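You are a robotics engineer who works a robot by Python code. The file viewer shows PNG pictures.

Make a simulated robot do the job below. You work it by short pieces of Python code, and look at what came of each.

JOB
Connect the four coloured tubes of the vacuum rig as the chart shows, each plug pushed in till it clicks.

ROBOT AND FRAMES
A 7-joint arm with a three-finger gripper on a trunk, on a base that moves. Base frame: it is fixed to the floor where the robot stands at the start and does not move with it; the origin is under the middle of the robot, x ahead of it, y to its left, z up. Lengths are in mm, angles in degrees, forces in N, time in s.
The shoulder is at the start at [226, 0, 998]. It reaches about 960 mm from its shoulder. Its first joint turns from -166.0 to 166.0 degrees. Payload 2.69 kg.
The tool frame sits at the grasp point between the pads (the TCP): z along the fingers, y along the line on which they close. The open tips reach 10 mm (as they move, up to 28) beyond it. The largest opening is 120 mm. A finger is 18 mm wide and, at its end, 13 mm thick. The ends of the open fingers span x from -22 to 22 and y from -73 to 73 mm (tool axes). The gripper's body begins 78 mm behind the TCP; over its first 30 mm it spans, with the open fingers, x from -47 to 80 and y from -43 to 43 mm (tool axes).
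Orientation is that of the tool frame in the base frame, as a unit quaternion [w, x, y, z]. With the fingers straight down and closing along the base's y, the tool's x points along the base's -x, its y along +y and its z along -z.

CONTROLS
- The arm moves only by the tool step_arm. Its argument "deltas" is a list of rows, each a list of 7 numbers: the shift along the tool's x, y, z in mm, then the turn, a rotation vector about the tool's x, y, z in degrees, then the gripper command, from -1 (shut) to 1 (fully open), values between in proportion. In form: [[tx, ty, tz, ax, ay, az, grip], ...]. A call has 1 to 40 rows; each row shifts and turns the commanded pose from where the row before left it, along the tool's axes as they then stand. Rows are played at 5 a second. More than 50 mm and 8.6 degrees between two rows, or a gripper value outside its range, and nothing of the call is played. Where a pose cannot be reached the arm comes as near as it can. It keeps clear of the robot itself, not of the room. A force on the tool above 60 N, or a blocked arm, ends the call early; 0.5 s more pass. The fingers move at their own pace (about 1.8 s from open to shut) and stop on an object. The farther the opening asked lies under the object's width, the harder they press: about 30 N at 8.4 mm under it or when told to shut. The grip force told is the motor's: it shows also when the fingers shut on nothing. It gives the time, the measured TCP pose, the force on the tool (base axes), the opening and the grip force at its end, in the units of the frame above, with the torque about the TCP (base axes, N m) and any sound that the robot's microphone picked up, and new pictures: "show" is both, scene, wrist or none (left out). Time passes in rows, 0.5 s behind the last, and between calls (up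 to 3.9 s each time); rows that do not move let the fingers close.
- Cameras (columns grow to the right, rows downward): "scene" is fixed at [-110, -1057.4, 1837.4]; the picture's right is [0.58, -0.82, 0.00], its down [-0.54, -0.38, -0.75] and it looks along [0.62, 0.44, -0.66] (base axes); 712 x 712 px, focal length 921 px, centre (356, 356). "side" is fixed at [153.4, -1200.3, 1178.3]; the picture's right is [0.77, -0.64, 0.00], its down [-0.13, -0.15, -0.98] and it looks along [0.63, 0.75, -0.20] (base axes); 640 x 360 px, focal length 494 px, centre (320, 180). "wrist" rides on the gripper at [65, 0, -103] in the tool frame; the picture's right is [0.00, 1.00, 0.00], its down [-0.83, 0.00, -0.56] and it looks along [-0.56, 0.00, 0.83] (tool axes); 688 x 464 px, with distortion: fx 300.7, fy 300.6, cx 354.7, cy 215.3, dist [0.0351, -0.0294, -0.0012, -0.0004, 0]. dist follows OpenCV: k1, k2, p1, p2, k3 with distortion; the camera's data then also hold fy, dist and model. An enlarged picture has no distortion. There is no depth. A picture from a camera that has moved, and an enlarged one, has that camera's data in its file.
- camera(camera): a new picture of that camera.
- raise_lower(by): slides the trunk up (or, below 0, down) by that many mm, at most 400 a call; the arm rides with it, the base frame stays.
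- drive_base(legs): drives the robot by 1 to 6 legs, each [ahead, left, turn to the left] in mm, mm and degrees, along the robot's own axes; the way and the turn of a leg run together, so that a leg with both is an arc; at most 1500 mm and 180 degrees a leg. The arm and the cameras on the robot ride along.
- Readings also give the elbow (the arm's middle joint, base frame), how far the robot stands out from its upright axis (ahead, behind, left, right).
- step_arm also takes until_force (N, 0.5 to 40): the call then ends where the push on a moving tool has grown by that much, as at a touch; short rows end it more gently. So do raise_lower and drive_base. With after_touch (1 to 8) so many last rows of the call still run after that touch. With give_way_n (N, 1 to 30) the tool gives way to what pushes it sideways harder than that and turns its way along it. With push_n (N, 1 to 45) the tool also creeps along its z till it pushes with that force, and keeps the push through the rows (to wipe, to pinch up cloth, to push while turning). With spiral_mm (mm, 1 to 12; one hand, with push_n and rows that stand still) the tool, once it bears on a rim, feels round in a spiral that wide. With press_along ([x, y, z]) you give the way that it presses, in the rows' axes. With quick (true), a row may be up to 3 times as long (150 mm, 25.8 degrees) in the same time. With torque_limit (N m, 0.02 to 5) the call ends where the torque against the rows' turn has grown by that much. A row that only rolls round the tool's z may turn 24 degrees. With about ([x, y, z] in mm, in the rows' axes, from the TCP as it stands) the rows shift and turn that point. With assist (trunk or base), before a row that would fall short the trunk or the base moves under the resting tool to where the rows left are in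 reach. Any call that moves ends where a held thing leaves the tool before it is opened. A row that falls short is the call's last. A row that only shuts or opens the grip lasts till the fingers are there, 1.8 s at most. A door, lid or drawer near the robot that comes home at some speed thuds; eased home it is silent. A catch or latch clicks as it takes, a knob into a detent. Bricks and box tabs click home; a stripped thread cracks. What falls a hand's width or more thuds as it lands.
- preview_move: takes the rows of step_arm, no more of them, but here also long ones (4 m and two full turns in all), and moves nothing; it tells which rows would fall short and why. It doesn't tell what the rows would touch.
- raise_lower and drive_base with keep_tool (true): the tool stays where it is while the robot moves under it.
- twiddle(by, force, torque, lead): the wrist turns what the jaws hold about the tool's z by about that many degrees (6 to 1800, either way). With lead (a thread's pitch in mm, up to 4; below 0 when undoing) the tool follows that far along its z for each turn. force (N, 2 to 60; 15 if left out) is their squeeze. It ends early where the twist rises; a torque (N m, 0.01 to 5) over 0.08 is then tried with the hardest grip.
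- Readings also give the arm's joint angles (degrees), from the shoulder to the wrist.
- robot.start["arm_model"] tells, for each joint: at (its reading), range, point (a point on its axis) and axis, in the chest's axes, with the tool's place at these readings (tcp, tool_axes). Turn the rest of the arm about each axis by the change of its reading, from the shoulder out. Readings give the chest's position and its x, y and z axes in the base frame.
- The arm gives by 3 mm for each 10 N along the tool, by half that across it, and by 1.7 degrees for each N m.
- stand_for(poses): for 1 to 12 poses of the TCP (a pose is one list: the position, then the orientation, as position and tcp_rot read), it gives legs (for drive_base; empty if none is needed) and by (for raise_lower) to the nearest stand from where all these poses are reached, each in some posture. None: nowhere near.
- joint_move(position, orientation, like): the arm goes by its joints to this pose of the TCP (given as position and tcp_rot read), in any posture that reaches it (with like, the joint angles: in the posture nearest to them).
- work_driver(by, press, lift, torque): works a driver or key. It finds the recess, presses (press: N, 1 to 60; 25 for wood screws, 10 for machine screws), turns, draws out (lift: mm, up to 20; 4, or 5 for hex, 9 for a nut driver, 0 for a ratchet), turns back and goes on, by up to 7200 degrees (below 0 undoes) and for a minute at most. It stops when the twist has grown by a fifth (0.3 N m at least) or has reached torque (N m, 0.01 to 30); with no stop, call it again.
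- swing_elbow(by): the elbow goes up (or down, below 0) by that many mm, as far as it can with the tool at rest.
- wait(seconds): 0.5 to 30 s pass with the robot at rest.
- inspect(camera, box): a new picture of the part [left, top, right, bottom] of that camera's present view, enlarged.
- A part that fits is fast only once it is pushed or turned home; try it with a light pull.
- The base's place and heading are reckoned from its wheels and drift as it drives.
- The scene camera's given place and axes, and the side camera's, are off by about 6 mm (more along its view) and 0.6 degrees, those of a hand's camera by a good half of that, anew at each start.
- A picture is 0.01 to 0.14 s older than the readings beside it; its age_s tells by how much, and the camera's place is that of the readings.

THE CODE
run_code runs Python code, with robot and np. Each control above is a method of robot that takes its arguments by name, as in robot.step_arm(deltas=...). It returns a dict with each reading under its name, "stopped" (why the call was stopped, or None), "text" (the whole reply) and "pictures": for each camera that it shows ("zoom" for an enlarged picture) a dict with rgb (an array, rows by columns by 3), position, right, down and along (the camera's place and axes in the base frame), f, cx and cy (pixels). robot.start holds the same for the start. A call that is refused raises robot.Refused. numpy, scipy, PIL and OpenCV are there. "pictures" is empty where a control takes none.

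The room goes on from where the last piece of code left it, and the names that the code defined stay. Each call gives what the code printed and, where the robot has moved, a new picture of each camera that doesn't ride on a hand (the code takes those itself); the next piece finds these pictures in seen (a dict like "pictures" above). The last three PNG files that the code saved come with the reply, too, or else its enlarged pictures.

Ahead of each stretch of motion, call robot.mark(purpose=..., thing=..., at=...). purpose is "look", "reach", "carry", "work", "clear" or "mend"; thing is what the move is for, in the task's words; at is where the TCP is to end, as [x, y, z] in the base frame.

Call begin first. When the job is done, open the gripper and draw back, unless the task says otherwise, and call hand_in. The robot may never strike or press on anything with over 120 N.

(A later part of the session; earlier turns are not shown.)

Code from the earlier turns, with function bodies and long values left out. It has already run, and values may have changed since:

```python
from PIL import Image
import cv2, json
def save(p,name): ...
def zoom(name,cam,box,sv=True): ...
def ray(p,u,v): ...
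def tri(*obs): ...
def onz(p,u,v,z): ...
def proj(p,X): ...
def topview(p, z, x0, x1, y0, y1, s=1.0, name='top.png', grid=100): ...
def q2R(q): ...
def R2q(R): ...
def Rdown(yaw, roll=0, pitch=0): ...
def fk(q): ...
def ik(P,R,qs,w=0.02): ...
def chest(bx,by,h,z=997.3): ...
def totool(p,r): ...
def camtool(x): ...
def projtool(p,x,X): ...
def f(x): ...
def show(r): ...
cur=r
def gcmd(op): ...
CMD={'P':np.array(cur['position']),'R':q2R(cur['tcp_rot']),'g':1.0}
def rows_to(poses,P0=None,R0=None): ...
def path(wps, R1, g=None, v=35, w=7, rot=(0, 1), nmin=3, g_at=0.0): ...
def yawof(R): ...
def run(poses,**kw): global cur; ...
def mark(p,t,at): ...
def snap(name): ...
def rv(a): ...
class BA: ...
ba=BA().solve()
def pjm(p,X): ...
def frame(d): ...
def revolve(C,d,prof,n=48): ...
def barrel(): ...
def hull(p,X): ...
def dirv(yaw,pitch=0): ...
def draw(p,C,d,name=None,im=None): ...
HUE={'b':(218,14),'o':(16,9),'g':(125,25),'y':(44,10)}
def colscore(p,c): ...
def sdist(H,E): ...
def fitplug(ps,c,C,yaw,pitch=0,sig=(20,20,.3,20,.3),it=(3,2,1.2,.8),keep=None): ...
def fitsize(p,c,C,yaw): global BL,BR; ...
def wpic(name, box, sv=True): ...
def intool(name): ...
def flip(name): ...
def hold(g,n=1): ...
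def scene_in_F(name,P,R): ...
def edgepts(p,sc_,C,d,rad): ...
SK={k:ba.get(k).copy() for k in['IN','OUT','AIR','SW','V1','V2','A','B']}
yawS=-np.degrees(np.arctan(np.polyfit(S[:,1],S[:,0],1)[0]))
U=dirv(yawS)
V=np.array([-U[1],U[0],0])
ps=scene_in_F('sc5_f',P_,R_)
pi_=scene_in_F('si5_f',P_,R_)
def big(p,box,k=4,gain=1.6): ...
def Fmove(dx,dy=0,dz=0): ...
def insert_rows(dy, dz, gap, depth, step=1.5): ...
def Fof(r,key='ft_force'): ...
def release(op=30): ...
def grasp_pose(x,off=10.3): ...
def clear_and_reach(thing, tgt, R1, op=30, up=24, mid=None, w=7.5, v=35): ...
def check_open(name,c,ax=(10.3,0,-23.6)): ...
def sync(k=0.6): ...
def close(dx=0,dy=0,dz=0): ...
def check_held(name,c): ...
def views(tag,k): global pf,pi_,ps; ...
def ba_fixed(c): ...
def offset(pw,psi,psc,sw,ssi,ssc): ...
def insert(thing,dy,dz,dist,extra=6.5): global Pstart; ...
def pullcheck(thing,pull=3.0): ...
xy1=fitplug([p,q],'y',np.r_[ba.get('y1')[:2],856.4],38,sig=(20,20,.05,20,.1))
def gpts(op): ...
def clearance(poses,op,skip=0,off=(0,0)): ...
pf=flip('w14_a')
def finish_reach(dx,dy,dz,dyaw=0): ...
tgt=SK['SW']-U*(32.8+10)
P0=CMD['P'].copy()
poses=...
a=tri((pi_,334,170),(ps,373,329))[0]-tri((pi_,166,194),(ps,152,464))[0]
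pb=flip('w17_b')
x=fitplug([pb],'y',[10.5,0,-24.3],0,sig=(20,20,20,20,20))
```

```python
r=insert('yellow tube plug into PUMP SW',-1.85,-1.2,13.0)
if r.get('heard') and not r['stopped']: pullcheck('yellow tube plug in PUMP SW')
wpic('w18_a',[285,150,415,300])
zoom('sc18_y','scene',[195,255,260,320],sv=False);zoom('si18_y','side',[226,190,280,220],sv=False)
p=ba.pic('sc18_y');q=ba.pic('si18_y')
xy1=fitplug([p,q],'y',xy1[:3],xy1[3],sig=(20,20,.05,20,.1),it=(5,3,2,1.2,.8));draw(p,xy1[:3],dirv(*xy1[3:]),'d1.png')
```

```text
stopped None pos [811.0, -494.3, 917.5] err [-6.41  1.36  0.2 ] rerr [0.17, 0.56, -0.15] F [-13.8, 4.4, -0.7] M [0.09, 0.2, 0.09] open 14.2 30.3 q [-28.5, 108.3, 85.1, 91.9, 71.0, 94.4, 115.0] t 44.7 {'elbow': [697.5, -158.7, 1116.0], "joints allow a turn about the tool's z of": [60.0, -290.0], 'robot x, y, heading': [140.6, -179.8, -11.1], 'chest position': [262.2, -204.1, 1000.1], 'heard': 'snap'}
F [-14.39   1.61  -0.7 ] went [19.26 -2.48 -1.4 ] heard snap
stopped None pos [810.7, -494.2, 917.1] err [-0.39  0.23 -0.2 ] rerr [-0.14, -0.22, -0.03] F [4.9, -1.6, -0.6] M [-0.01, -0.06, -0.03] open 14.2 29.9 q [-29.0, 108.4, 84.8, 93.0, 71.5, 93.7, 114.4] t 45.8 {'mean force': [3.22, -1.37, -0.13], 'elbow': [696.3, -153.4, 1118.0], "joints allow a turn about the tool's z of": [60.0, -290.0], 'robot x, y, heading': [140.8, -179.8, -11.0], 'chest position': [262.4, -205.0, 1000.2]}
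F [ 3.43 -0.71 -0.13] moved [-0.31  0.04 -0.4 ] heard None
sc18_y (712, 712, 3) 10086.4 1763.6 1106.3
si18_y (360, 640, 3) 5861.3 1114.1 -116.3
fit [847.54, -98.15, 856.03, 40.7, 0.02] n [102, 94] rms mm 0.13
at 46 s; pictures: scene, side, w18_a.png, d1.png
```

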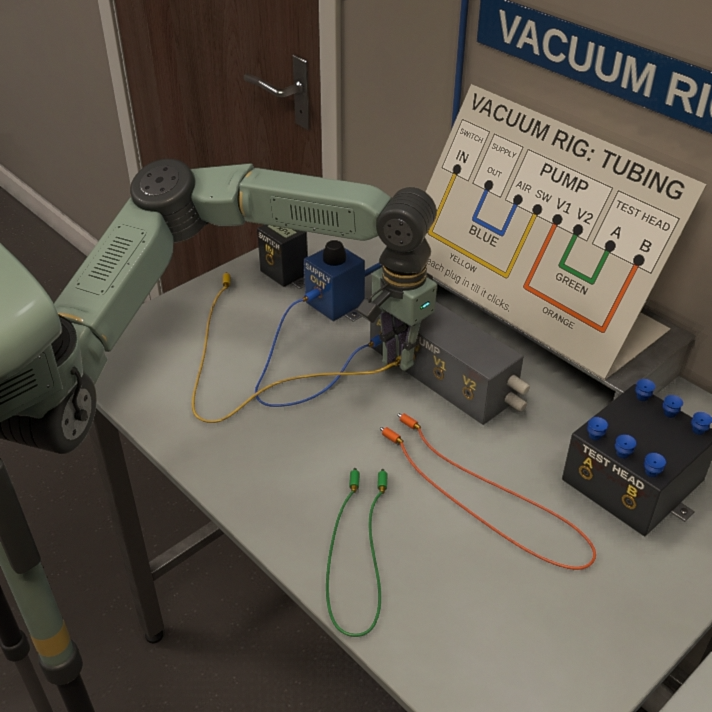

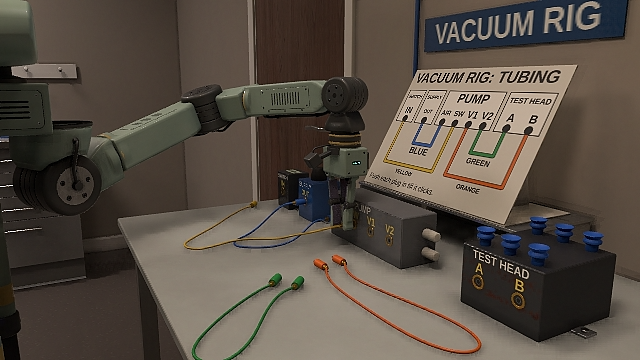

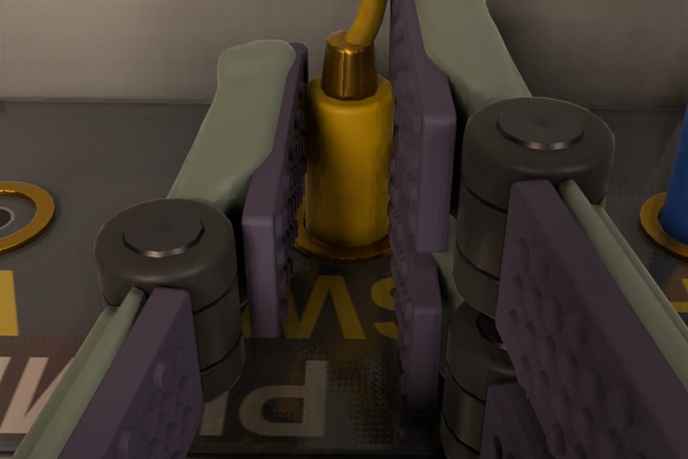

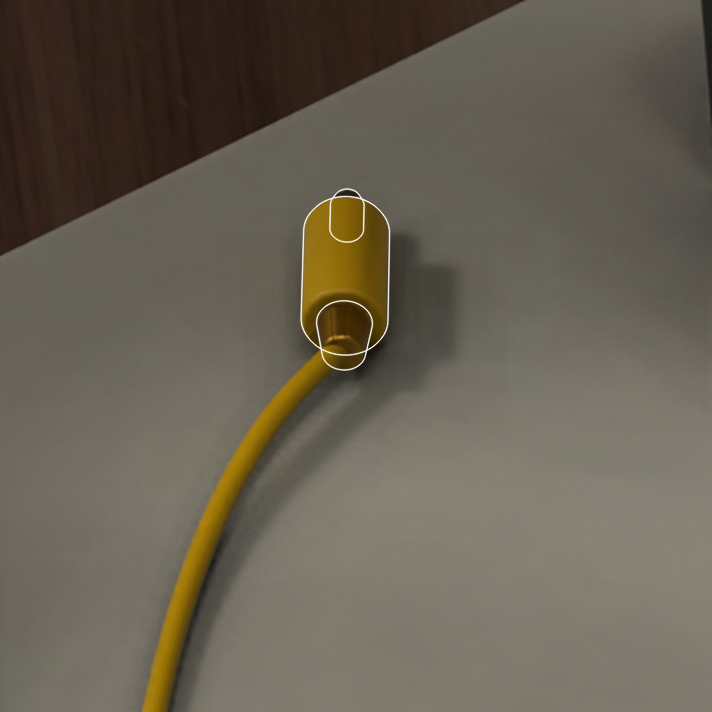

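```python
release(30);sync(0.3)
tgt=grasp_pose(xy1,10.6)+[1.8,1.0,-0.7]
P0=CMD['P'].copy();R0=CMD['R'].copy();g=gcmd(30)
pre=[(P0+[0,0,7]-U*1.5,R0,g),(P0+[0,0,19]-U*6,R0,g)];CMD['P']=pre[-1][0]
poses=pre+path([P0+[0,0,70]-U*45,tgt-U*5+[0,0,85],tgt+[0,0,85],tgt],Rdown(40.7),g=g,rot=(0.15,0.8),w=7,v=42);CMD['P']=P0
poses=poses[:-1]+[((poses[-2][0]*.3+poses[-1][0]*.7),poses[-1][1],g),poses[-1]]
clearance(poses,30);print(robot.preview_move(deltas=rows_to(poses))['text'])
```

```text
stopped None pos [811.2, -493.9, 917.4] err [0.11 0.53 0.1 ] rerr [0.25, 0.21, 0.08] F [0.1, -0.3, 0.7] M [0.05, 0.05, 0.04] open 29.9 0.1 q [-28.8, 108.5, 85.0, 92.8, 71.3, 94.1, 114.3] t 46.6 {'mean force': [1.05, -0.37, 0.15], 'elbow': [693.0, -153.2, 1117.6], "joints allow a turn about the tool's z of": [60.0, -290.0], 'robot x, y, heading': [140.7, -179.8, -11.0], 'chest position': [262.0, -204.9, 1000.2]}
[ 890.7 -325.9  924.3  -11. ] (1.1, 'pump')
[ 886.2 -325.9  936.3  -11. ] (7.4, 'pump')
[ 876.9 -317.   947.8  -11. ] (16.8, 'pump')
[ 869.8 -296.3  955.3  -11. ] (23.8, 'pump')
[ 864.3 -269.8  960.3  -10.8] (29.4, 'pump')
[ 859.8 -239.1  963.7   -5.3] (36.9, 'pump')
[ 856.  -205.4  965.8    0.7] (45.0, 'pump')
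[ 852.8 -169.5  966.7    7. ] (47.0, 'supply')
[ 850.2 -132.4  966.6   13.6] (47.0, 'supply')
[848.1 -94.8 965.3  20.2] (45.1, 'supply')
[846.5 -57.7 962.8  26.7] (44.7, 'supply')
[845.3 -22.  958.5  33. ] (51.6, 'switch')
[844.7  11.3 951.7  39. ] (43.5, 'switch')
[844.6  40.1 940.   40.7] (42.0, 'switch')
[845.   58.1 919.7  40.7] (35.9, 'switch')
[845.3  62.3 897.   40.7] (34.9, 'switch')
[845.4  62.5 884.5  40.7] (24.6, 'switch')
[845.4  62.6 879.1  40.7] (20.6, 'switch')
every row is in reach
at 47 s; pictures: scene, side
```

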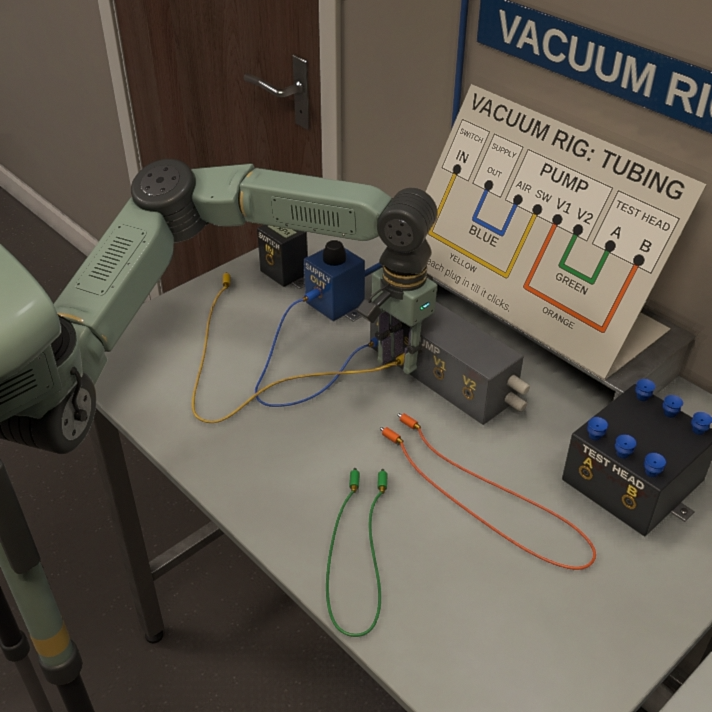

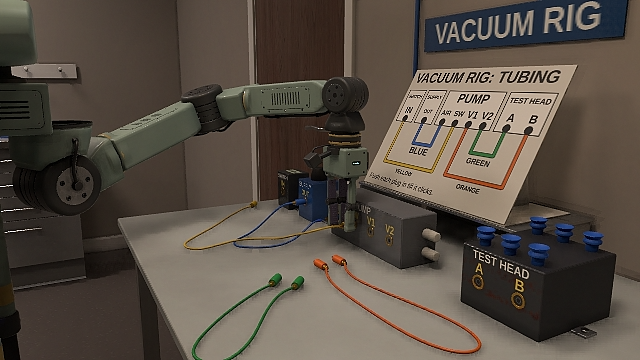

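```python
mark('reach','second yellow tube plug',tgt)
r=run(poses)
x=check_open('w19_a','y')
```

```text
stopped None pos [842.9, -102.6, 879.0] err [ 1.6   1.47 -0.1 ] rerr [-0.25, 0.03, 0.01] F [-0.2, 1.0, 0.0] M [-0.01, -0.01, -0.04] open 29.9 0.1 q [-77.7, 103.8, 84.2, 101.6, 75.1, 92.6, 103.3] t 50.5 {'elbow': [530.3, 80.4, 1090.1], "joints allow a turn about the tool's z of": [70.0, -120.0], 'robot x, y, heading': [140.7, -179.8, -11.0], 'chest position': [261.6, -203.8, 996.6]}
fit [10.27, -0.45, -24.22, -0.29, 0.04] n [103] rms mm 0.07
at 51 s; pictures: scene, side, d1.png
```

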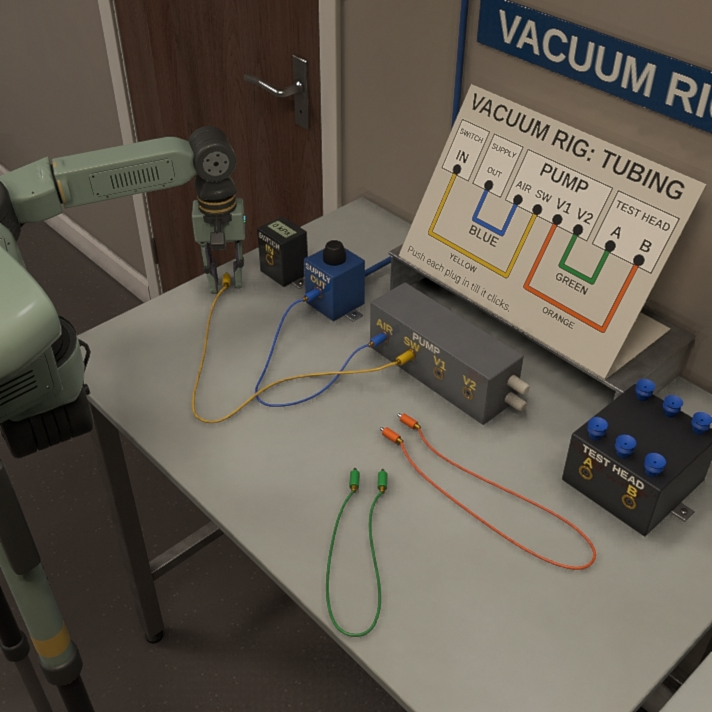

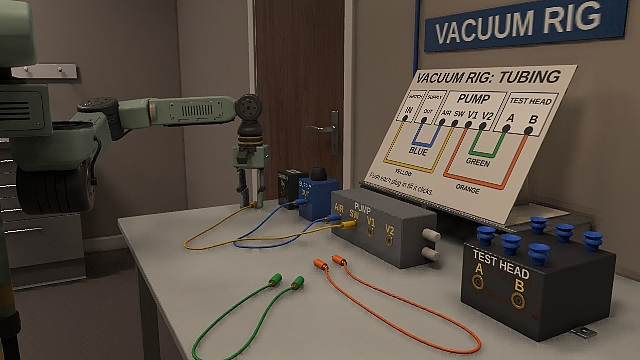

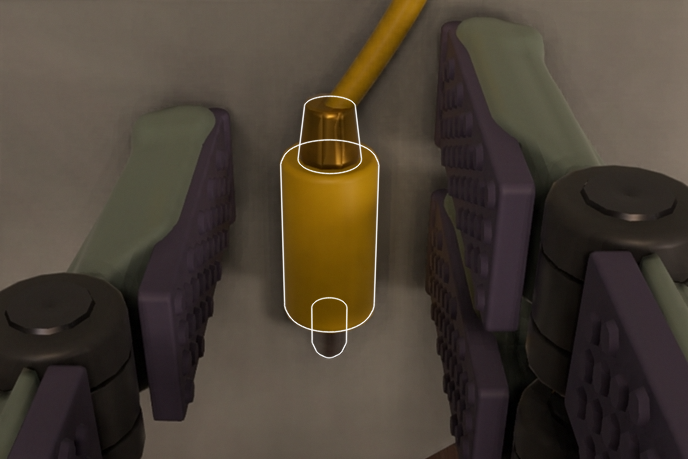

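```python
r=close();xh=check_held('w20_a','y')
assert 12.5<r['opening']<15.2 and r['grip_force']>25
sync(0.5)
tgt=SK['IN']-U*(32.8+10)-V*0.8;tgt[2]=917.8
P0=CMD['P'].copy()
poses=path([P0+[0,0,45],tgt-U*22+[0,0,5],tgt],Rdown(yawS+0.3),rot=(0.1,0.95),w=7,v=30)
pv=robot.preview_move(deltas=rows_to(poses))['text'];print(pv);assert 'every row' in pv
mark('carry','yellow tube plug to SWITCH IN',tgt)
r=run(poses);views('21','IN')
```

```text
stopped None pos [843.0, -102.7, 878.9] err [ 1.7   1.37 -0.2 ] rerr [-0.11, -0.04, 0.01] F [0.4, 0.3, 0.9] M [0.0, 0.03, 0.0] open 14.1 29.1 q [-77.7, 103.8, 84.2, 101.6, 75.1, 92.6, 103.3] t 51.5 {'mean force': [0.4, 0.27, 0.13], 'elbow': [530.3, 80.4, 1090.1], "joints allow a turn about the tool's z of": [70.0, -120.0], 'robot x, y, heading': [140.7, -179.8, -11.0], 'chest position': [261.7, -203.9, 996.6]}
fit [11.29, -0.05, -24.31, -1.43, 0.03] n [102] rms mm 0.08
every row is in reach
stopped None pos [859.6, -148.7, 918.4] err [-0.66 -0.05  0.6 ] rerr [-0.13, -0.1, -0.15] F [-0.2, -0.5, -0.1] M [0.02, 0.01, -0.02] open 14.1 30.3 q [-70.1, 102.9, 78.5, 97.5, 75.5, 99.3, 150.0] t 54.2 {'elbow': [571.3, 60.5, 1085.6], "joints allow a turn about the tool's z of": [20.0, -160.0], 'robot x, y, heading': [140.7, -179.8, -11.0], 'chest position': [261.6, -203.9, 996.6]}
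si21_f (360, 640, 3) 4945.5 754.0 63.0
sc21_f (712, 712, 3) 10926.9 1470.3 1456.0
at 54 s; pictures: scene, side, v_w.png, v_si.png, v_sc.png
```

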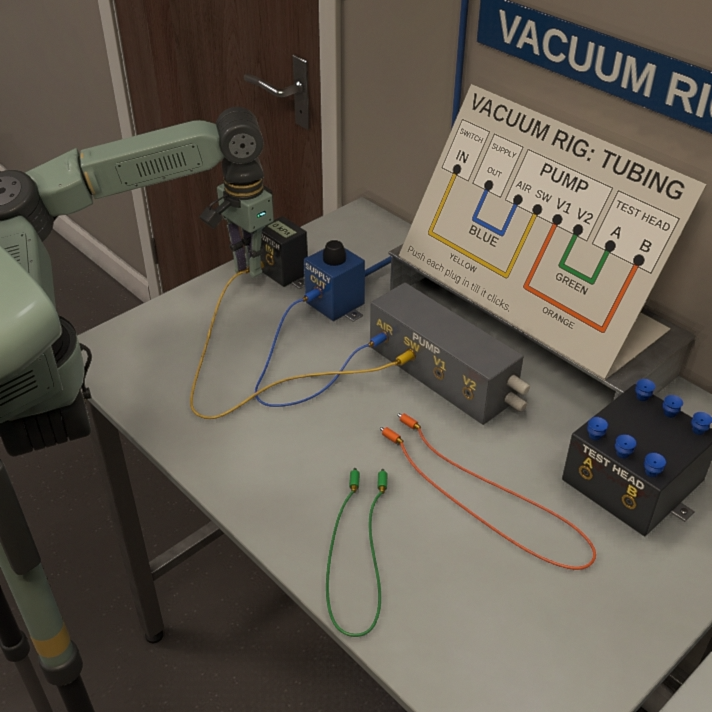

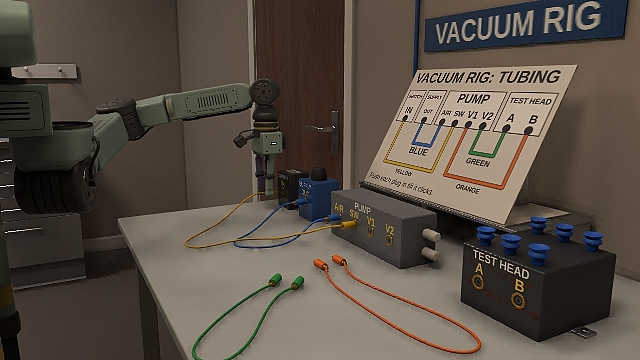

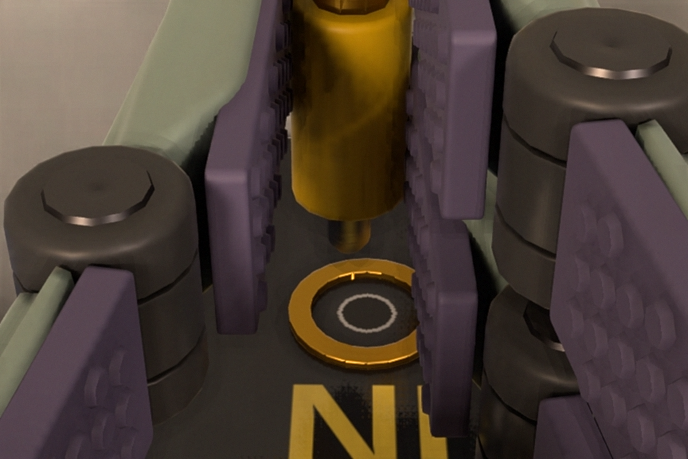

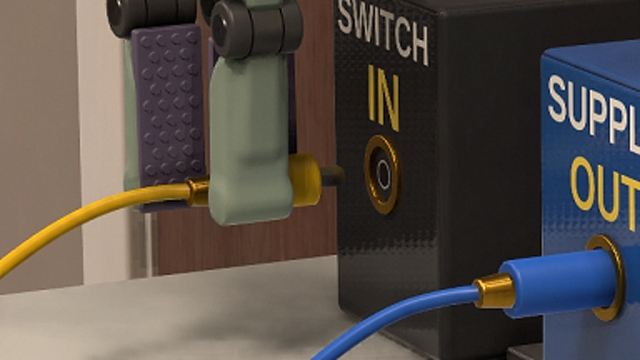

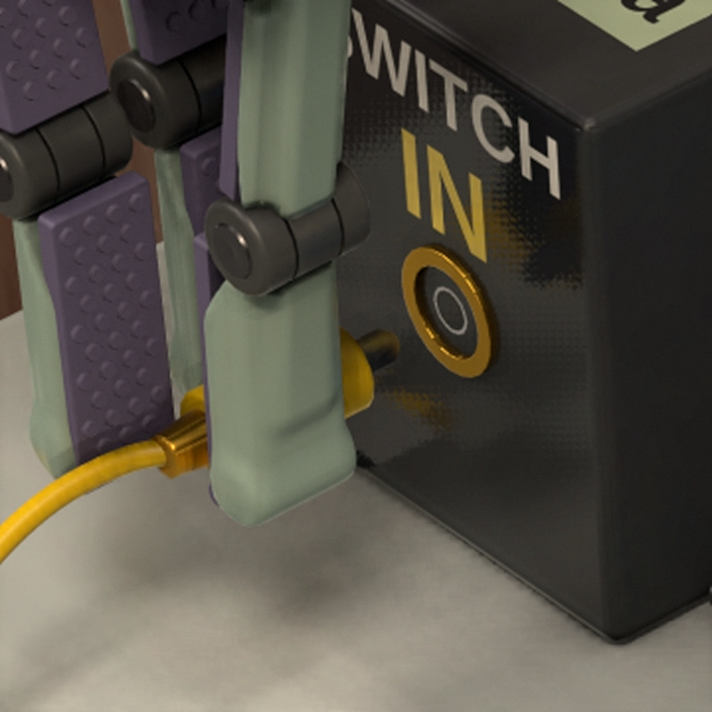

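```python
d=offset((349,234),(334,177),(382,349),(367,313),(384,175),(450,310))
assert 11<d[0]<17 and abs(d[1])<4 and abs(d[2])<2.5
r=insert('yellow tube plug into SWITCH IN',d[1],d[2],d[0])
if r.get('heard') and not r['stopped']: pullcheck('yellow tube plug in SWITCH IN')
wpic('w22_a',[285,150,415,300])
```

```text
pin (array([ 29.4,  -0.2, -23.3]), [0.8, 0.5, 0.5]) sock (array([ 44.41,   2.18, -24.93]), [0.4, 0.1, 0.3]) d [15.02  2.38 -1.64]
 w+si [15.05  2.29 -1.77]  w+sc [14.64  2.33 -1.38]
stopped None pos [882.0, -151.2, 916.1] err [-5.92  0.4  -0.06] rerr [-0.06, 0.58, 0.08] F [-14.5, 1.9, -0.3] M [-0.03, 0.19, 0.01] open 14.1 30.0 q [-66.4, 102.8, 79.9, 91.9, 76.4, 99.8, 152.1] t 56.9 {'elbow': [587.4, 45.5, 1083.3], "joints allow a turn about the tool's z of": [20.0, -330.0], 'robot x, y, heading': [140.6, -179.8, -11.0], 'chest position': [261.0, -204.2, 999.3], 'heard': 'snap'}
F [-14.59  -0.97  -0.3 ] went [22.46  1.93 -2.3 ] heard snap
stopped None pos [881.7, -151.2, 915.8] err [ 0.17 -0.84 -0.36] rerr [-0.03, -0.34, -0.03] F [3.5, -0.8, -0.4] M [-0.01, -0.05, 0.01] open 14.1 29.8 q [-67.2, 102.8, 79.6, 93.0, 76.7, 99.1, 151.7] t 58.0 {'mean force': [3.31, 0.01, -0.69], 'elbow': [585.0, 46.8, 1082.6], "joints allow a turn about the tool's z of": [20.0, -330.0], 'robot x, y, heading': [140.9, -179.8, -11.1], 'chest position': [262.2, -203.8, 998.6]}
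F [ 3.24  0.66 -0.69] moved [-0.29 -0.06 -0.3 ] heard None
at 58 s; pictures: scene, side, w22_a.png
```

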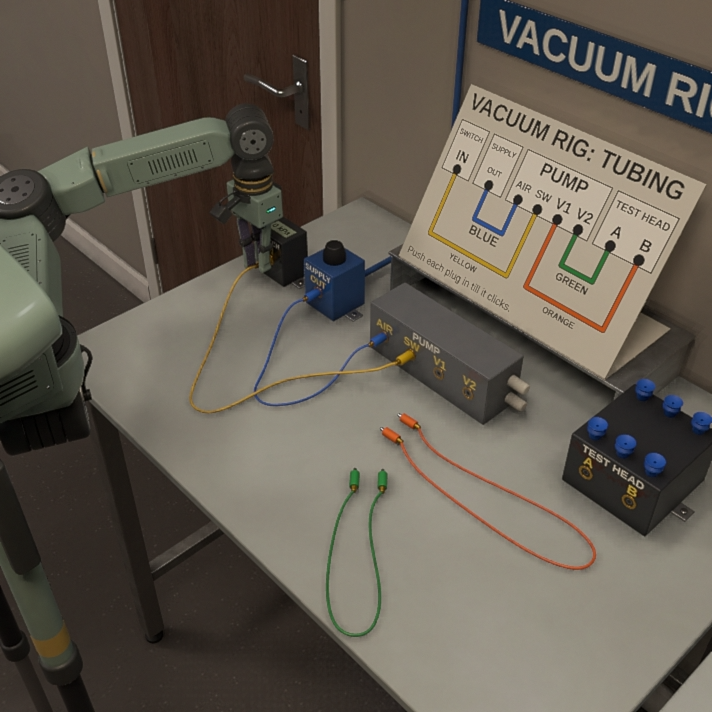

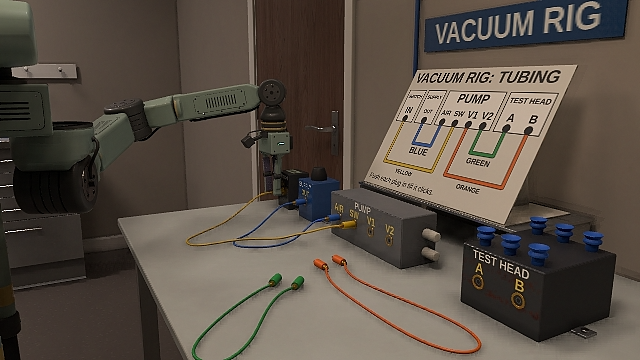

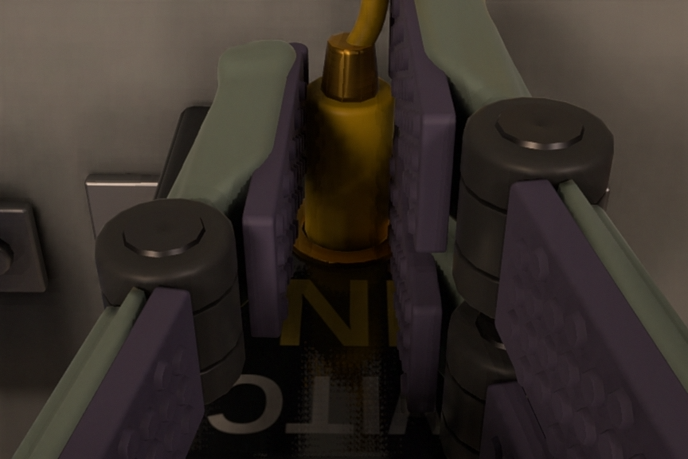

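```python
B2=U*170+V*-360;c,Rz=chest(B2[0],B2[1],yawS);q=np.array(cur['joint angles'])
for k,yw,off in [('o2',82,0),('B',yawS,1),('o1',82,0),('V1',yawS,1),('g2',33,0),('A',yawS,1),('g1',33,0),('V2',yawS,1)]:
    q,e,el=ik(Rz.T@(ba.get(k)-U*23*off+[0,0,24]-c),Rz.T@Rdown(yw),q);print(k,q.round(0),round(e,1))
release(30);sync(0.3)
P0=CMD['P'].copy();R0=CMD['R'].copy();g=gcmd(30)
poses=[(P0+[0,0,z]-U*b-V*s,R0,g) for z,b,s in((7,1.5,0),(21,7,0),(38,20,4),(52,36,12),(58,45,18))]
mark('clear','yellow tube plug in SWITCH IN',poses[-1][0]);run(poses)
mark('reach','orange tube plug',CMD['P']-V*210)
r=robot.drive_base(legs=[[0,-210,0]]);show(r);cur=r
CMD['P']=np.array(r['position']);CMD['R']=q2R(r['tcp_rot'])
snap('w23')
```

```text
o2 [-54. 114.  88. 113.  67.  83.  29.] 0.0
B [  2. 107.  91.  67.  74.  96. 110.] 0.0
o1 [-58. 113.  84. 120.  67.  84.  24.] 0.0
V1 [-49. 106.  80.  99.  73.  97. 128.] 0.0
g2 [-54. 112.  78. 131.  66.  84.  58.] 0.0
A [-10. 107.  87.  79.  74.  96. 110.] 0.0
g1 [-60. 106.  73. 137.  67.  89.  56.] 0.0
V2 [-41. 104.  80.  98.  74.  98. 121.] 0.0
stopped None pos [881.1, -151.1, 916.4] err [-0.43 -0.74  0.24] rerr [-0.03, -0.34, -0.03] F [-0.4, -0.6, -0.1] M [-0.02, -0.01, -0.01] open 30.3 0.2 q [-67.3, 102.7, 79.5, 93.2, 76.7, 99.1, 151.6] t 58.8 {'mean force': [1.33, -0.33, 0.31], 'elbow': [585.3, 46.1, 1083.8], "joints allow a turn about the tool's z of": [20.0, -330.0], 'robot x, y, heading': [140.7, -179.8, -11.0], 'chest position': [261.9, -203.7, 998.6]}
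stopped None pos [832.3, -158.9, 973.9] err [-1.45  0.52 -0.34] rerr [-0.01, -0.09, 0.09] F [-0.2, -0.4, 0.0] M [-0.02, -0.01, 0.04] open 30.3 0.1 q [-71.7, 107.8, 73.4, 98.9, 69.5, 102.8, 147.6] t 60.2 {'elbow': [555.0, 57.2, 1118.1], "joints allow a turn about the tool's z of": [20.0, -80.0], 'robot x, y, heading': [140.7, -179.8, -11.0], 'chest position': [261.7, -204.3, 997.9]}
{'stopped': None, 'clock': 62.3, 'position': [793.5, -369.5, 974.8], 'tcp_rot': [-0.001, 0.096, 0.995, 0.002], 'ft_force': [0.5, -0.3, 0.2], 'moment': [0.02, 0.02, 0.04], 'opening': 30.3, 'grip_force': 0.0, 'joint angles': [-71.6, 107.8, 73.4, 98.9, 69.4, 102.8, 147.5], 'elbow': [515.8, -155.3, 1118.9], 'robot x, y, heading': [98.4, -387.8, -11.2], 'chest position': [222.2, -412.4, 998.7]}
at 62 s; pictures: scene, side, w23.png
```

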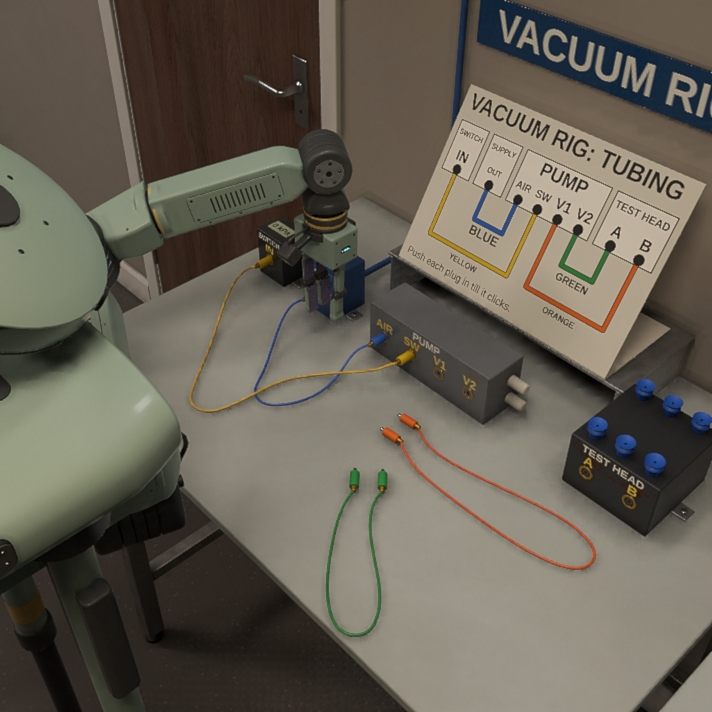

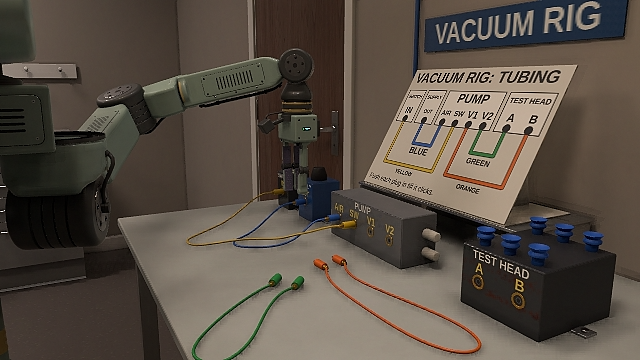

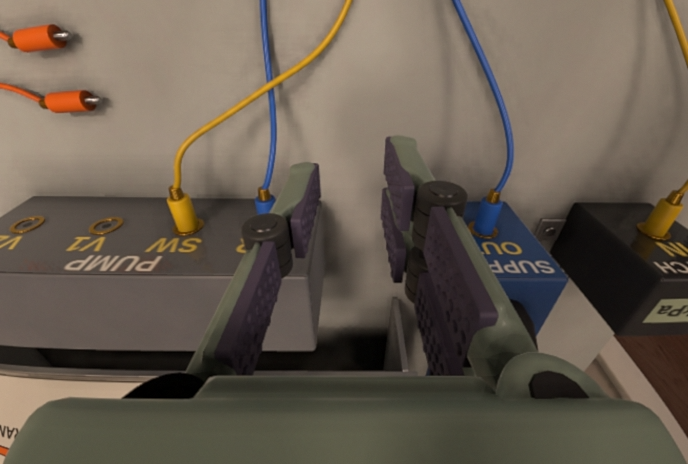

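```python
def wbase(name,r=None):
    r=r or cur;o=intool(name);P=np.array(r['position']);R=q2R(r['tcp_rot'])
    o['position']=P+R@o['position']
    for k in('right','down','along'):o[k]=R@o[k]
    return o
wpic('w23_a',[0,10,150,130],sv=False);wpic('w23_b',[0,180,140,270])
p=wbase('w23_a');print(pjm(p,ba.get('o1')),pjm(p,ba.get('o2')))
xo1=fitplug([p],'o',np.r_[ba.get('o1')[:2],855.8],83,sig=(20,20,.05,20,.1),it=(6,4,2,1.2,.8));im=draw(p,xo1[:3],dirv(*xo1[3:]))
xo2=fitplug([p],'o',np.r_[ba.get('o2')[:2],855.8],83,sig=(20,20,.05,20,.1),it=(6,4,2,1.2,.8));draw(p,xo2[:3],dirv(*xo2[3:]),'d1.png',im)
print(ba.get('o1'),ba.get('o2'))
pb=wbase('w23_b');print(pjm(pb,SK['V1']),pjm(pb,SK['V2']))
```

```text
[247.06 114.98] [375.65 350.25]
fit [703.06, -554.42, 855.8, 82.43, -0.01] n [93] rms mm 0.23
fit [742.61, -559.62, 855.8, 82.33, -0.01] n [93] rms mm 0.28
[ 701.37 -550.62  856.22] [ 741.31 -556.17  855.89]
[552.08 222.74] [170.1  219.75]
at 62 s; pictures: w23_b.png, d1.png
```

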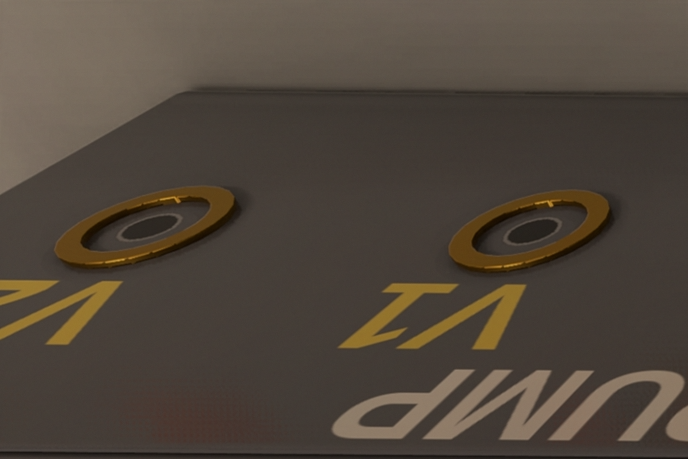

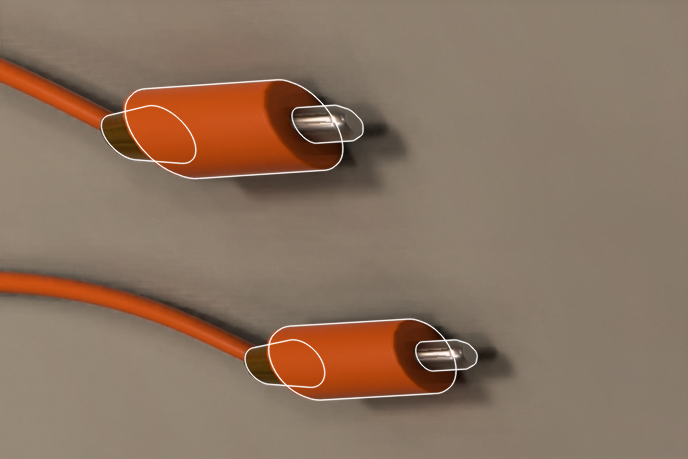

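```python
DO=np.array([1.5,-3.6,0])
tgt=grasp_pose(xo2,10.6);tgt[2]=879.3
P0=CMD['P'].copy()
poses=path([P0-V*110-U*10,tgt+[0,0,100],tgt],Rdown(82.5),rot=(0,0.8),w=7.5,v=35)
n=max(i for i,p in enumerate(poses) if p[0][2]>893)
poses=poses[:n+1];clearance(poses,30,off=(DO@U,DO@V));pv=robot.preview_move(deltas=rows_to(poses))['text'];print(pv);assert 'every row' in pv
mark('reach','orange tube plug',tgt)
r=run(poses)
def check_above(name,c):
    wpic(name,[280,110,430,250],sv=False);pf=flip(name);z=855.2-0.5*(CMD['P'][2]+cur['position'][2])
    x=fitplug([pf],c,[10.5,0,z],0,sig=(20,20,20,20,.3),it=(5,3,2,1.2,.8));draw(pf,x[:3],dirv(*x[3:]),'d1.png')
    x2=fitplug([pf],c,[x[0],x[1],0.5*(z+x[2])],x[3],sig=(20,20,.02,20,.1),it=(3,2,1.2,.8));print('z by reading',z);return x2
x=check_above('w24_a','o')
```

```text
[ 849.8 -214.5  974.8   -7.7] (57.3, 'pump')
[ 849.  -223.7  974.8   -3.5] (56.1, 'pump')
[ 848.1 -234.4  974.8    1.3] (54.8, 'pump')
[ 847.2 -246.6  974.8    6.7] (53.5, 'pump')
[ 846.2 -259.9  974.7   12.7] (52.1, 'pump')
[ 845.2 -274.1  974.4   19.1] (50.7, 'pump')
[ 844.2 -289.2  973.8   25.9] (49.5, 'pump')
[ 843.2 -304.8  972.7   32.9] (48.6, 'pump')
[ 842.3 -320.8  971.    40.1] (47.9, 'pump')
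[ 841.4 -336.8  968.3   47.4] (47.7, 'pump')
[ 840.7 -352.5  964.3   54.7] (47.8, 'pump')
[ 840.  -367.6  958.7   61.9] (48.3, 'pump')
[ 839.5 -381.3  951.1   69. ] (49.1, 'pump')
[ 839.1 -392.8  941.4   75.7] (47.6, 'pump')
[ 838.8 -401.6  930.1   82.1] (44.0, 'pump')
[ 838.6 -407.5  918.2   82.5] (42.9, 'pump')
[ 838.5 -411.1  906.6   82.5] (42.5, 'pump')
[ 838.5 -413.   896.    82.5] (40.7, 'pump')
every row is in reach
stopped None pos [742.3, -566.7, 894.1] err [ 0.89  2.45 -1.86] rerr [-0.16, 0.01, -0.2] F [0.6, 0.4, 0.4] M [0.02, 0.01, 0.04] open 30.3 0.0 q [-52.2, 108.6, 82.2, 111.9, 69.9, 89.9, 25.2] t 66.3 {'elbow': [602.3, -234.2, 1119.0], "joints allow a turn about the tool's z of": [150.0, -200.0], 'robot x, y, heading': [98.4, -384.7, -11.4], 'chest position': [222.6, -410.9, 998.1]}
fit [-3.97, 0.28, -18.88, 0.42, 0.01] n [68] rms mm 0.1
fit [2.95, 0.85, -29.35, 1.38, -0.0] n [66] rms mm 0.11
z by reading -39.82836940116488
at 66 s; pictures: scene, side, d1.png
```

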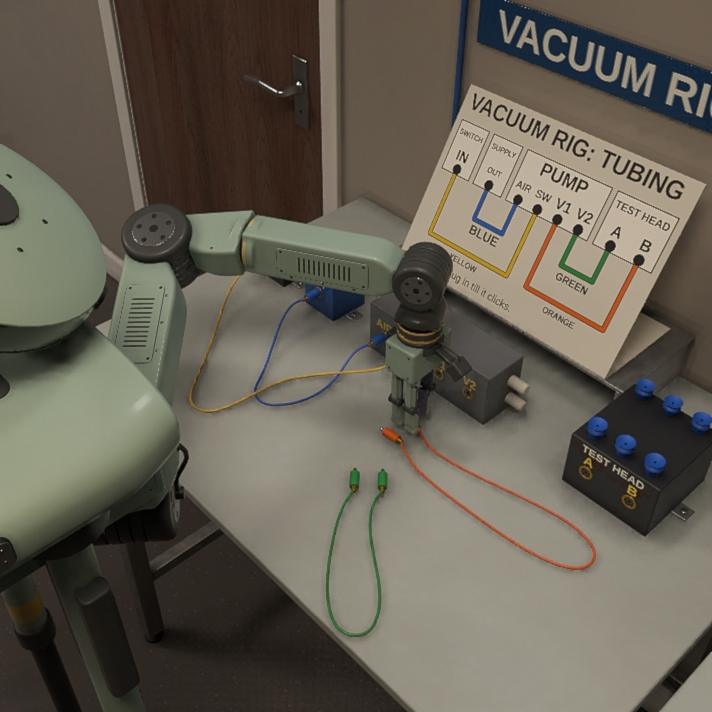

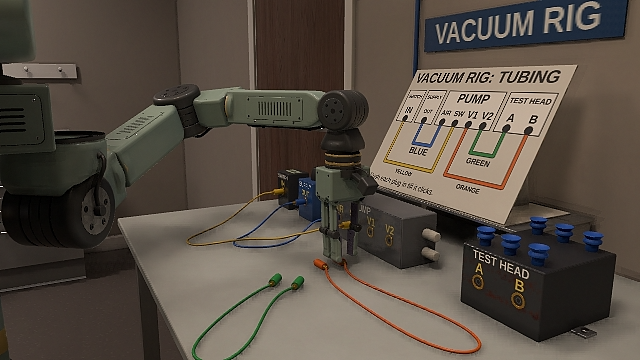

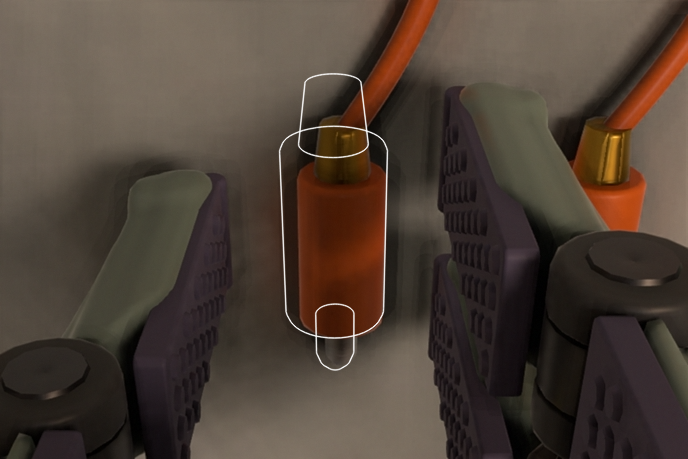

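```python
SATT={'b':0.3,'y':0.45,'o':0.58,'g':0.3}
def colscore(p,c):
    h=cv2.cvtColor(cv2.GaussianBlur(p['rgb'],(0,0),0.8).astype(np.float32)/255,cv2.COLOR_RGB2HSV)
    dh=np.abs((h[...,0]-HUE[c][0]+180)%360-180)
    return np.clip((h[...,1]-SATT[c])/0.3,0,1)*np.clip((HUE[c][1]+10-dh)/10,0,1)
pf=flip('w24_a')
x=fitplug([pf],'o',[9,1,-39.8],0,sig=(20,20,20,20,.3),it=(2,1.5,1.2,.8));draw(pf,x[:3],dirv(*x[3:]),'d1.png')
x2=fitplug([pf],'o',[9,1,-39.8],0,sig=(20,20,.02,20,.1),it=(2,1.5,1.2,.8))
```

```text
fit [9.02, 1.3, -38.45, -0.13, 0.02] n [103] rms mm 0.03
fit [9.88, 1.3, -39.8, -0.08, 0.0] n [103] rms mm 0.05
at 66 s; pictures: d1.png
```

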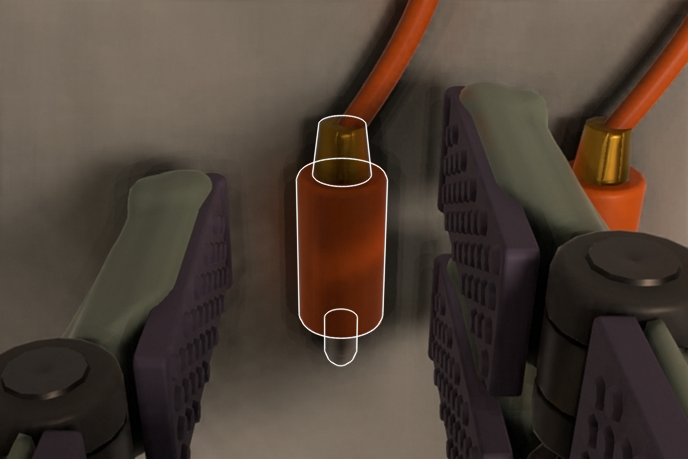

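```python
DO=np.array([0.9,-1.2,0])
mark('reach','orange tube plug',Fmove(-1.3,1.3,-14.5))
r=finish_reach(-1.3,1.3,-14.5)
x=check_open('w25_a','o')
if abs(x[0]-10.6)<1.2 and abs(x[1])<2 and abs(x[2]+24.4)<1.5:
    close();xh=check_held('w26_a','o')
```

```text
stopped None pos [740.6, -568.1, 880.2] err [ 0.64  2.17 -1.26] rerr [-0.16, 0.01, -0.2] F [-0.2, -0.4, -0.4] M [0.0, 0.02, 0.01] open 30.3 0.0 q [-52.1, 107.7, 83.6, 112.9, 71.3, 88.6, 24.7] t 67.3 {'elbow': [599.1, -232.1, 1112.7], "joints allow a turn about the tool's z of": [150.0, -200.0], 'robot x, y, heading': [98.4, -384.7, -11.4], 'chest position': [222.4, -410.8, 998.1]}
fit [9.57, 0.03, -24.31, -0.5, 0.02] n [103] rms mm 0.03
stopped None pos [740.6, -568.1, 880.0] err [ 0.64  2.17 -1.46] rerr [-0.25, -0.06, -0.2] F [0.1, -0.1, 0.1] M [0.0, -0.01, 0.04] open 14.0 29.9 q [-52.1, 107.7, 83.6, 112.9, 71.3, 88.6, 24.7] t 68.3 {'mean force': [0.11, -0.08, 0.28], 'elbow': [599.1, -232.1, 1112.7], "joints allow a turn about the tool's z of": [150.0, -200.0], 'robot x, y, heading': [98.4, -384.7, -11.4], 'chest position': [222.5, -410.8, 998.1]}
fit [10.88, -0.05, -24.3, -1.23, 0.02] n [102] rms mm 0.09
at 68 s; pictures: scene, side, d1.png
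```

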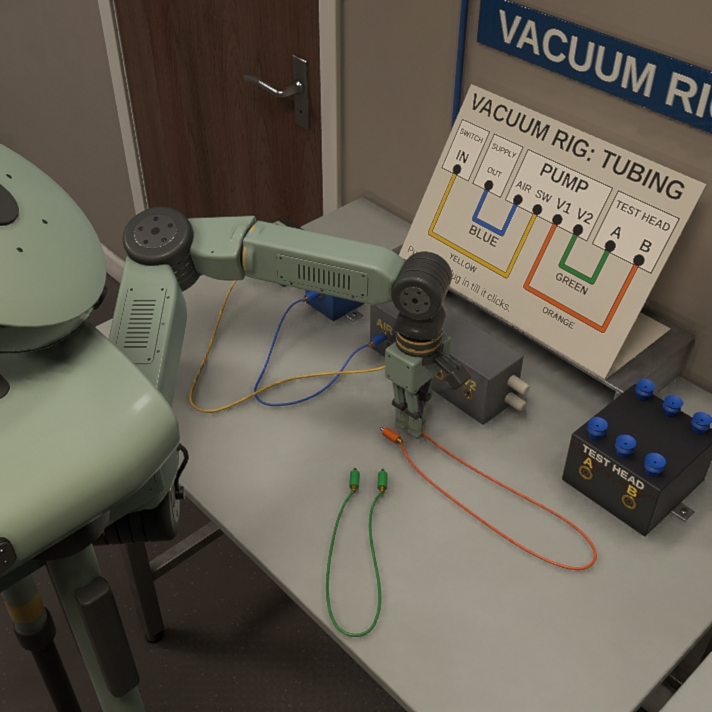

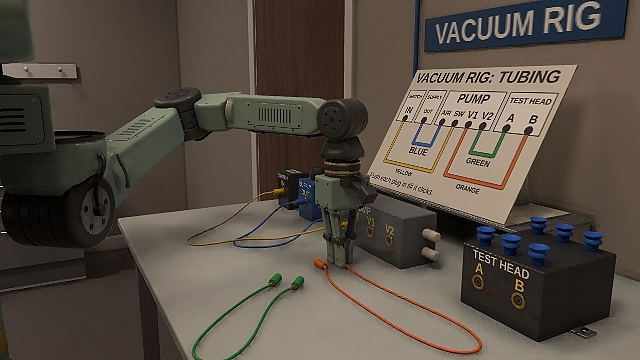

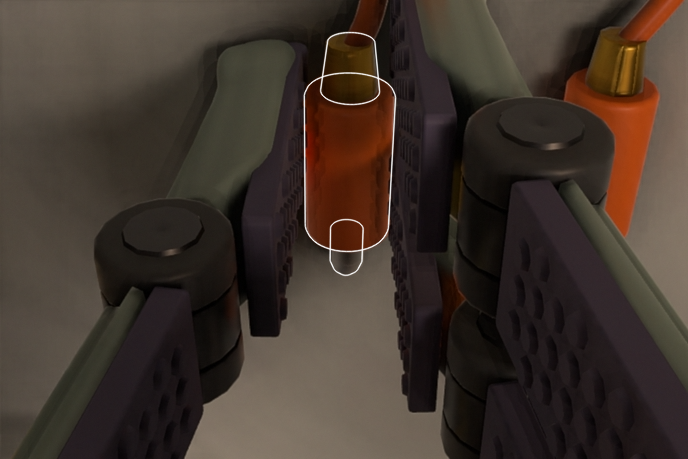

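```python
sync(0.7)
SK1={k:v.copy() for k,v in SK.items()}
tgt=SK['B']+DO-U*(32.8+12);tgt[2]=917.3
P0=CMD['P'].copy()
poses=path([P0+[0,0,90],P0+[0,0,130]-V*90+U*10,tgt-U*30+V*40+[0,0,70],tgt-U*20+[0,0,10],tgt],Rdown(yawS+0.3),rot=(0.08,0.7),w=7.5,v=35)
clearance(poses,14,off=(DO@U,DO@V));pv=robot.preview_move(deltas=rows_to(poses))['text'];print(pv);assert 'every row' in pv
mark('carry','orange tube plug to TEST HEAD B',tgt)
r=run(poses);views('27','B')
```

```text
[ 837.4 -413.1  888.8   82.4] (39.5, 'pump')
[ 837.6 -414.5  898.7   82.4] (40.9, 'pump')
[ 837.8 -417.3  909.7   82.4] (43.3, 'pump')
[ 838.2 -422.4  921.5   78.1] (48.8, 'pump')
[ 838.8 -430.   933.1   72.7] (51.1, 'pump')
[ 839.4 -440.4  944.    66.9] (53.8, 'pump')
[ 840.1 -453.2  953.5   60.8] (54.7, 'pump')
[ 840.8 -468.   961.4   54.3] (53.9, 'pump')
[ 841.5 -484.2  967.7   47.6] (53.6, 'pump')
[ 842.1 -501.6  972.4   40.6] (58.7, 'pump')
[ 842.8 -519.7  975.6   33.6] (65.6, 'pump')
[ 843.4 -538.2  977.5   26.4] (70.9, 'pump')
[ 844.1 -557.   978.2   19.1] (79.2, 'pump')
[ 844.8 -575.7  977.8   11.9] (67.4, 'head')
[ 845.5 -594.3  976.3    4.7] (59.6, 'head')
[ 846.4 -612.5  973.9   -2.4] (56.0, 'head')
[ 847.3 -630.2  970.6   -9.3] (47.9, 'head')
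[ 848.4 -647.1  966.5  -11. ] (46.3, 'head')
[ 849.6 -663.1  961.7  -11. ] (45.1, 'head')
[ 851.1 -678.1  956.1  -11. ] (43.6, 'head')
[ 852.9 -691.7  950.   -11. ] (41.8, 'head')
[ 855.  -703.8  943.5  -11. ] (39.6, 'head')
[ 857.7 -714.2  936.5  -11. ] (36.2, 'head')
[ 861.2 -722.4  929.3  -11. ] (31.8, 'head')
[ 865.7 -728.   922.5  -11. ] (27.2, 'head')
[ 871.8 -729.9  917.3  -11. ] (21.1, 'head')
every row is in reach
stopped None pos [712.7, -888.3, 917.7] err [ 0.64 -1.83  0.4 ] rerr [-0.25, -0.21, 0.2] F [0.0, 0.4, 0.6] M [0.02, 0.0, 0.02] open 14.0 30.3 q [0.4, 103.7, 84.1, 73.0, 78.6, 99.3, 104.5] t 74.5 {'elbow': [655.3, -533.2, 1084.9], "joints allow a turn about the tool's z of": [60.0, -280.0], 'robot x, y, heading': [98.4, -384.7, -11.4], 'chest position': [222.5, -410.8, 998.1]}
si27_f (360, 640, 3) 4945.5 -1565.0 -1054.0
sc27_f (712, 712, 3) 10926.9 -2792.2 -1458.4
at 75 s; pictures: scene, side, v_w.png, v_si.png, v_sc.png
```

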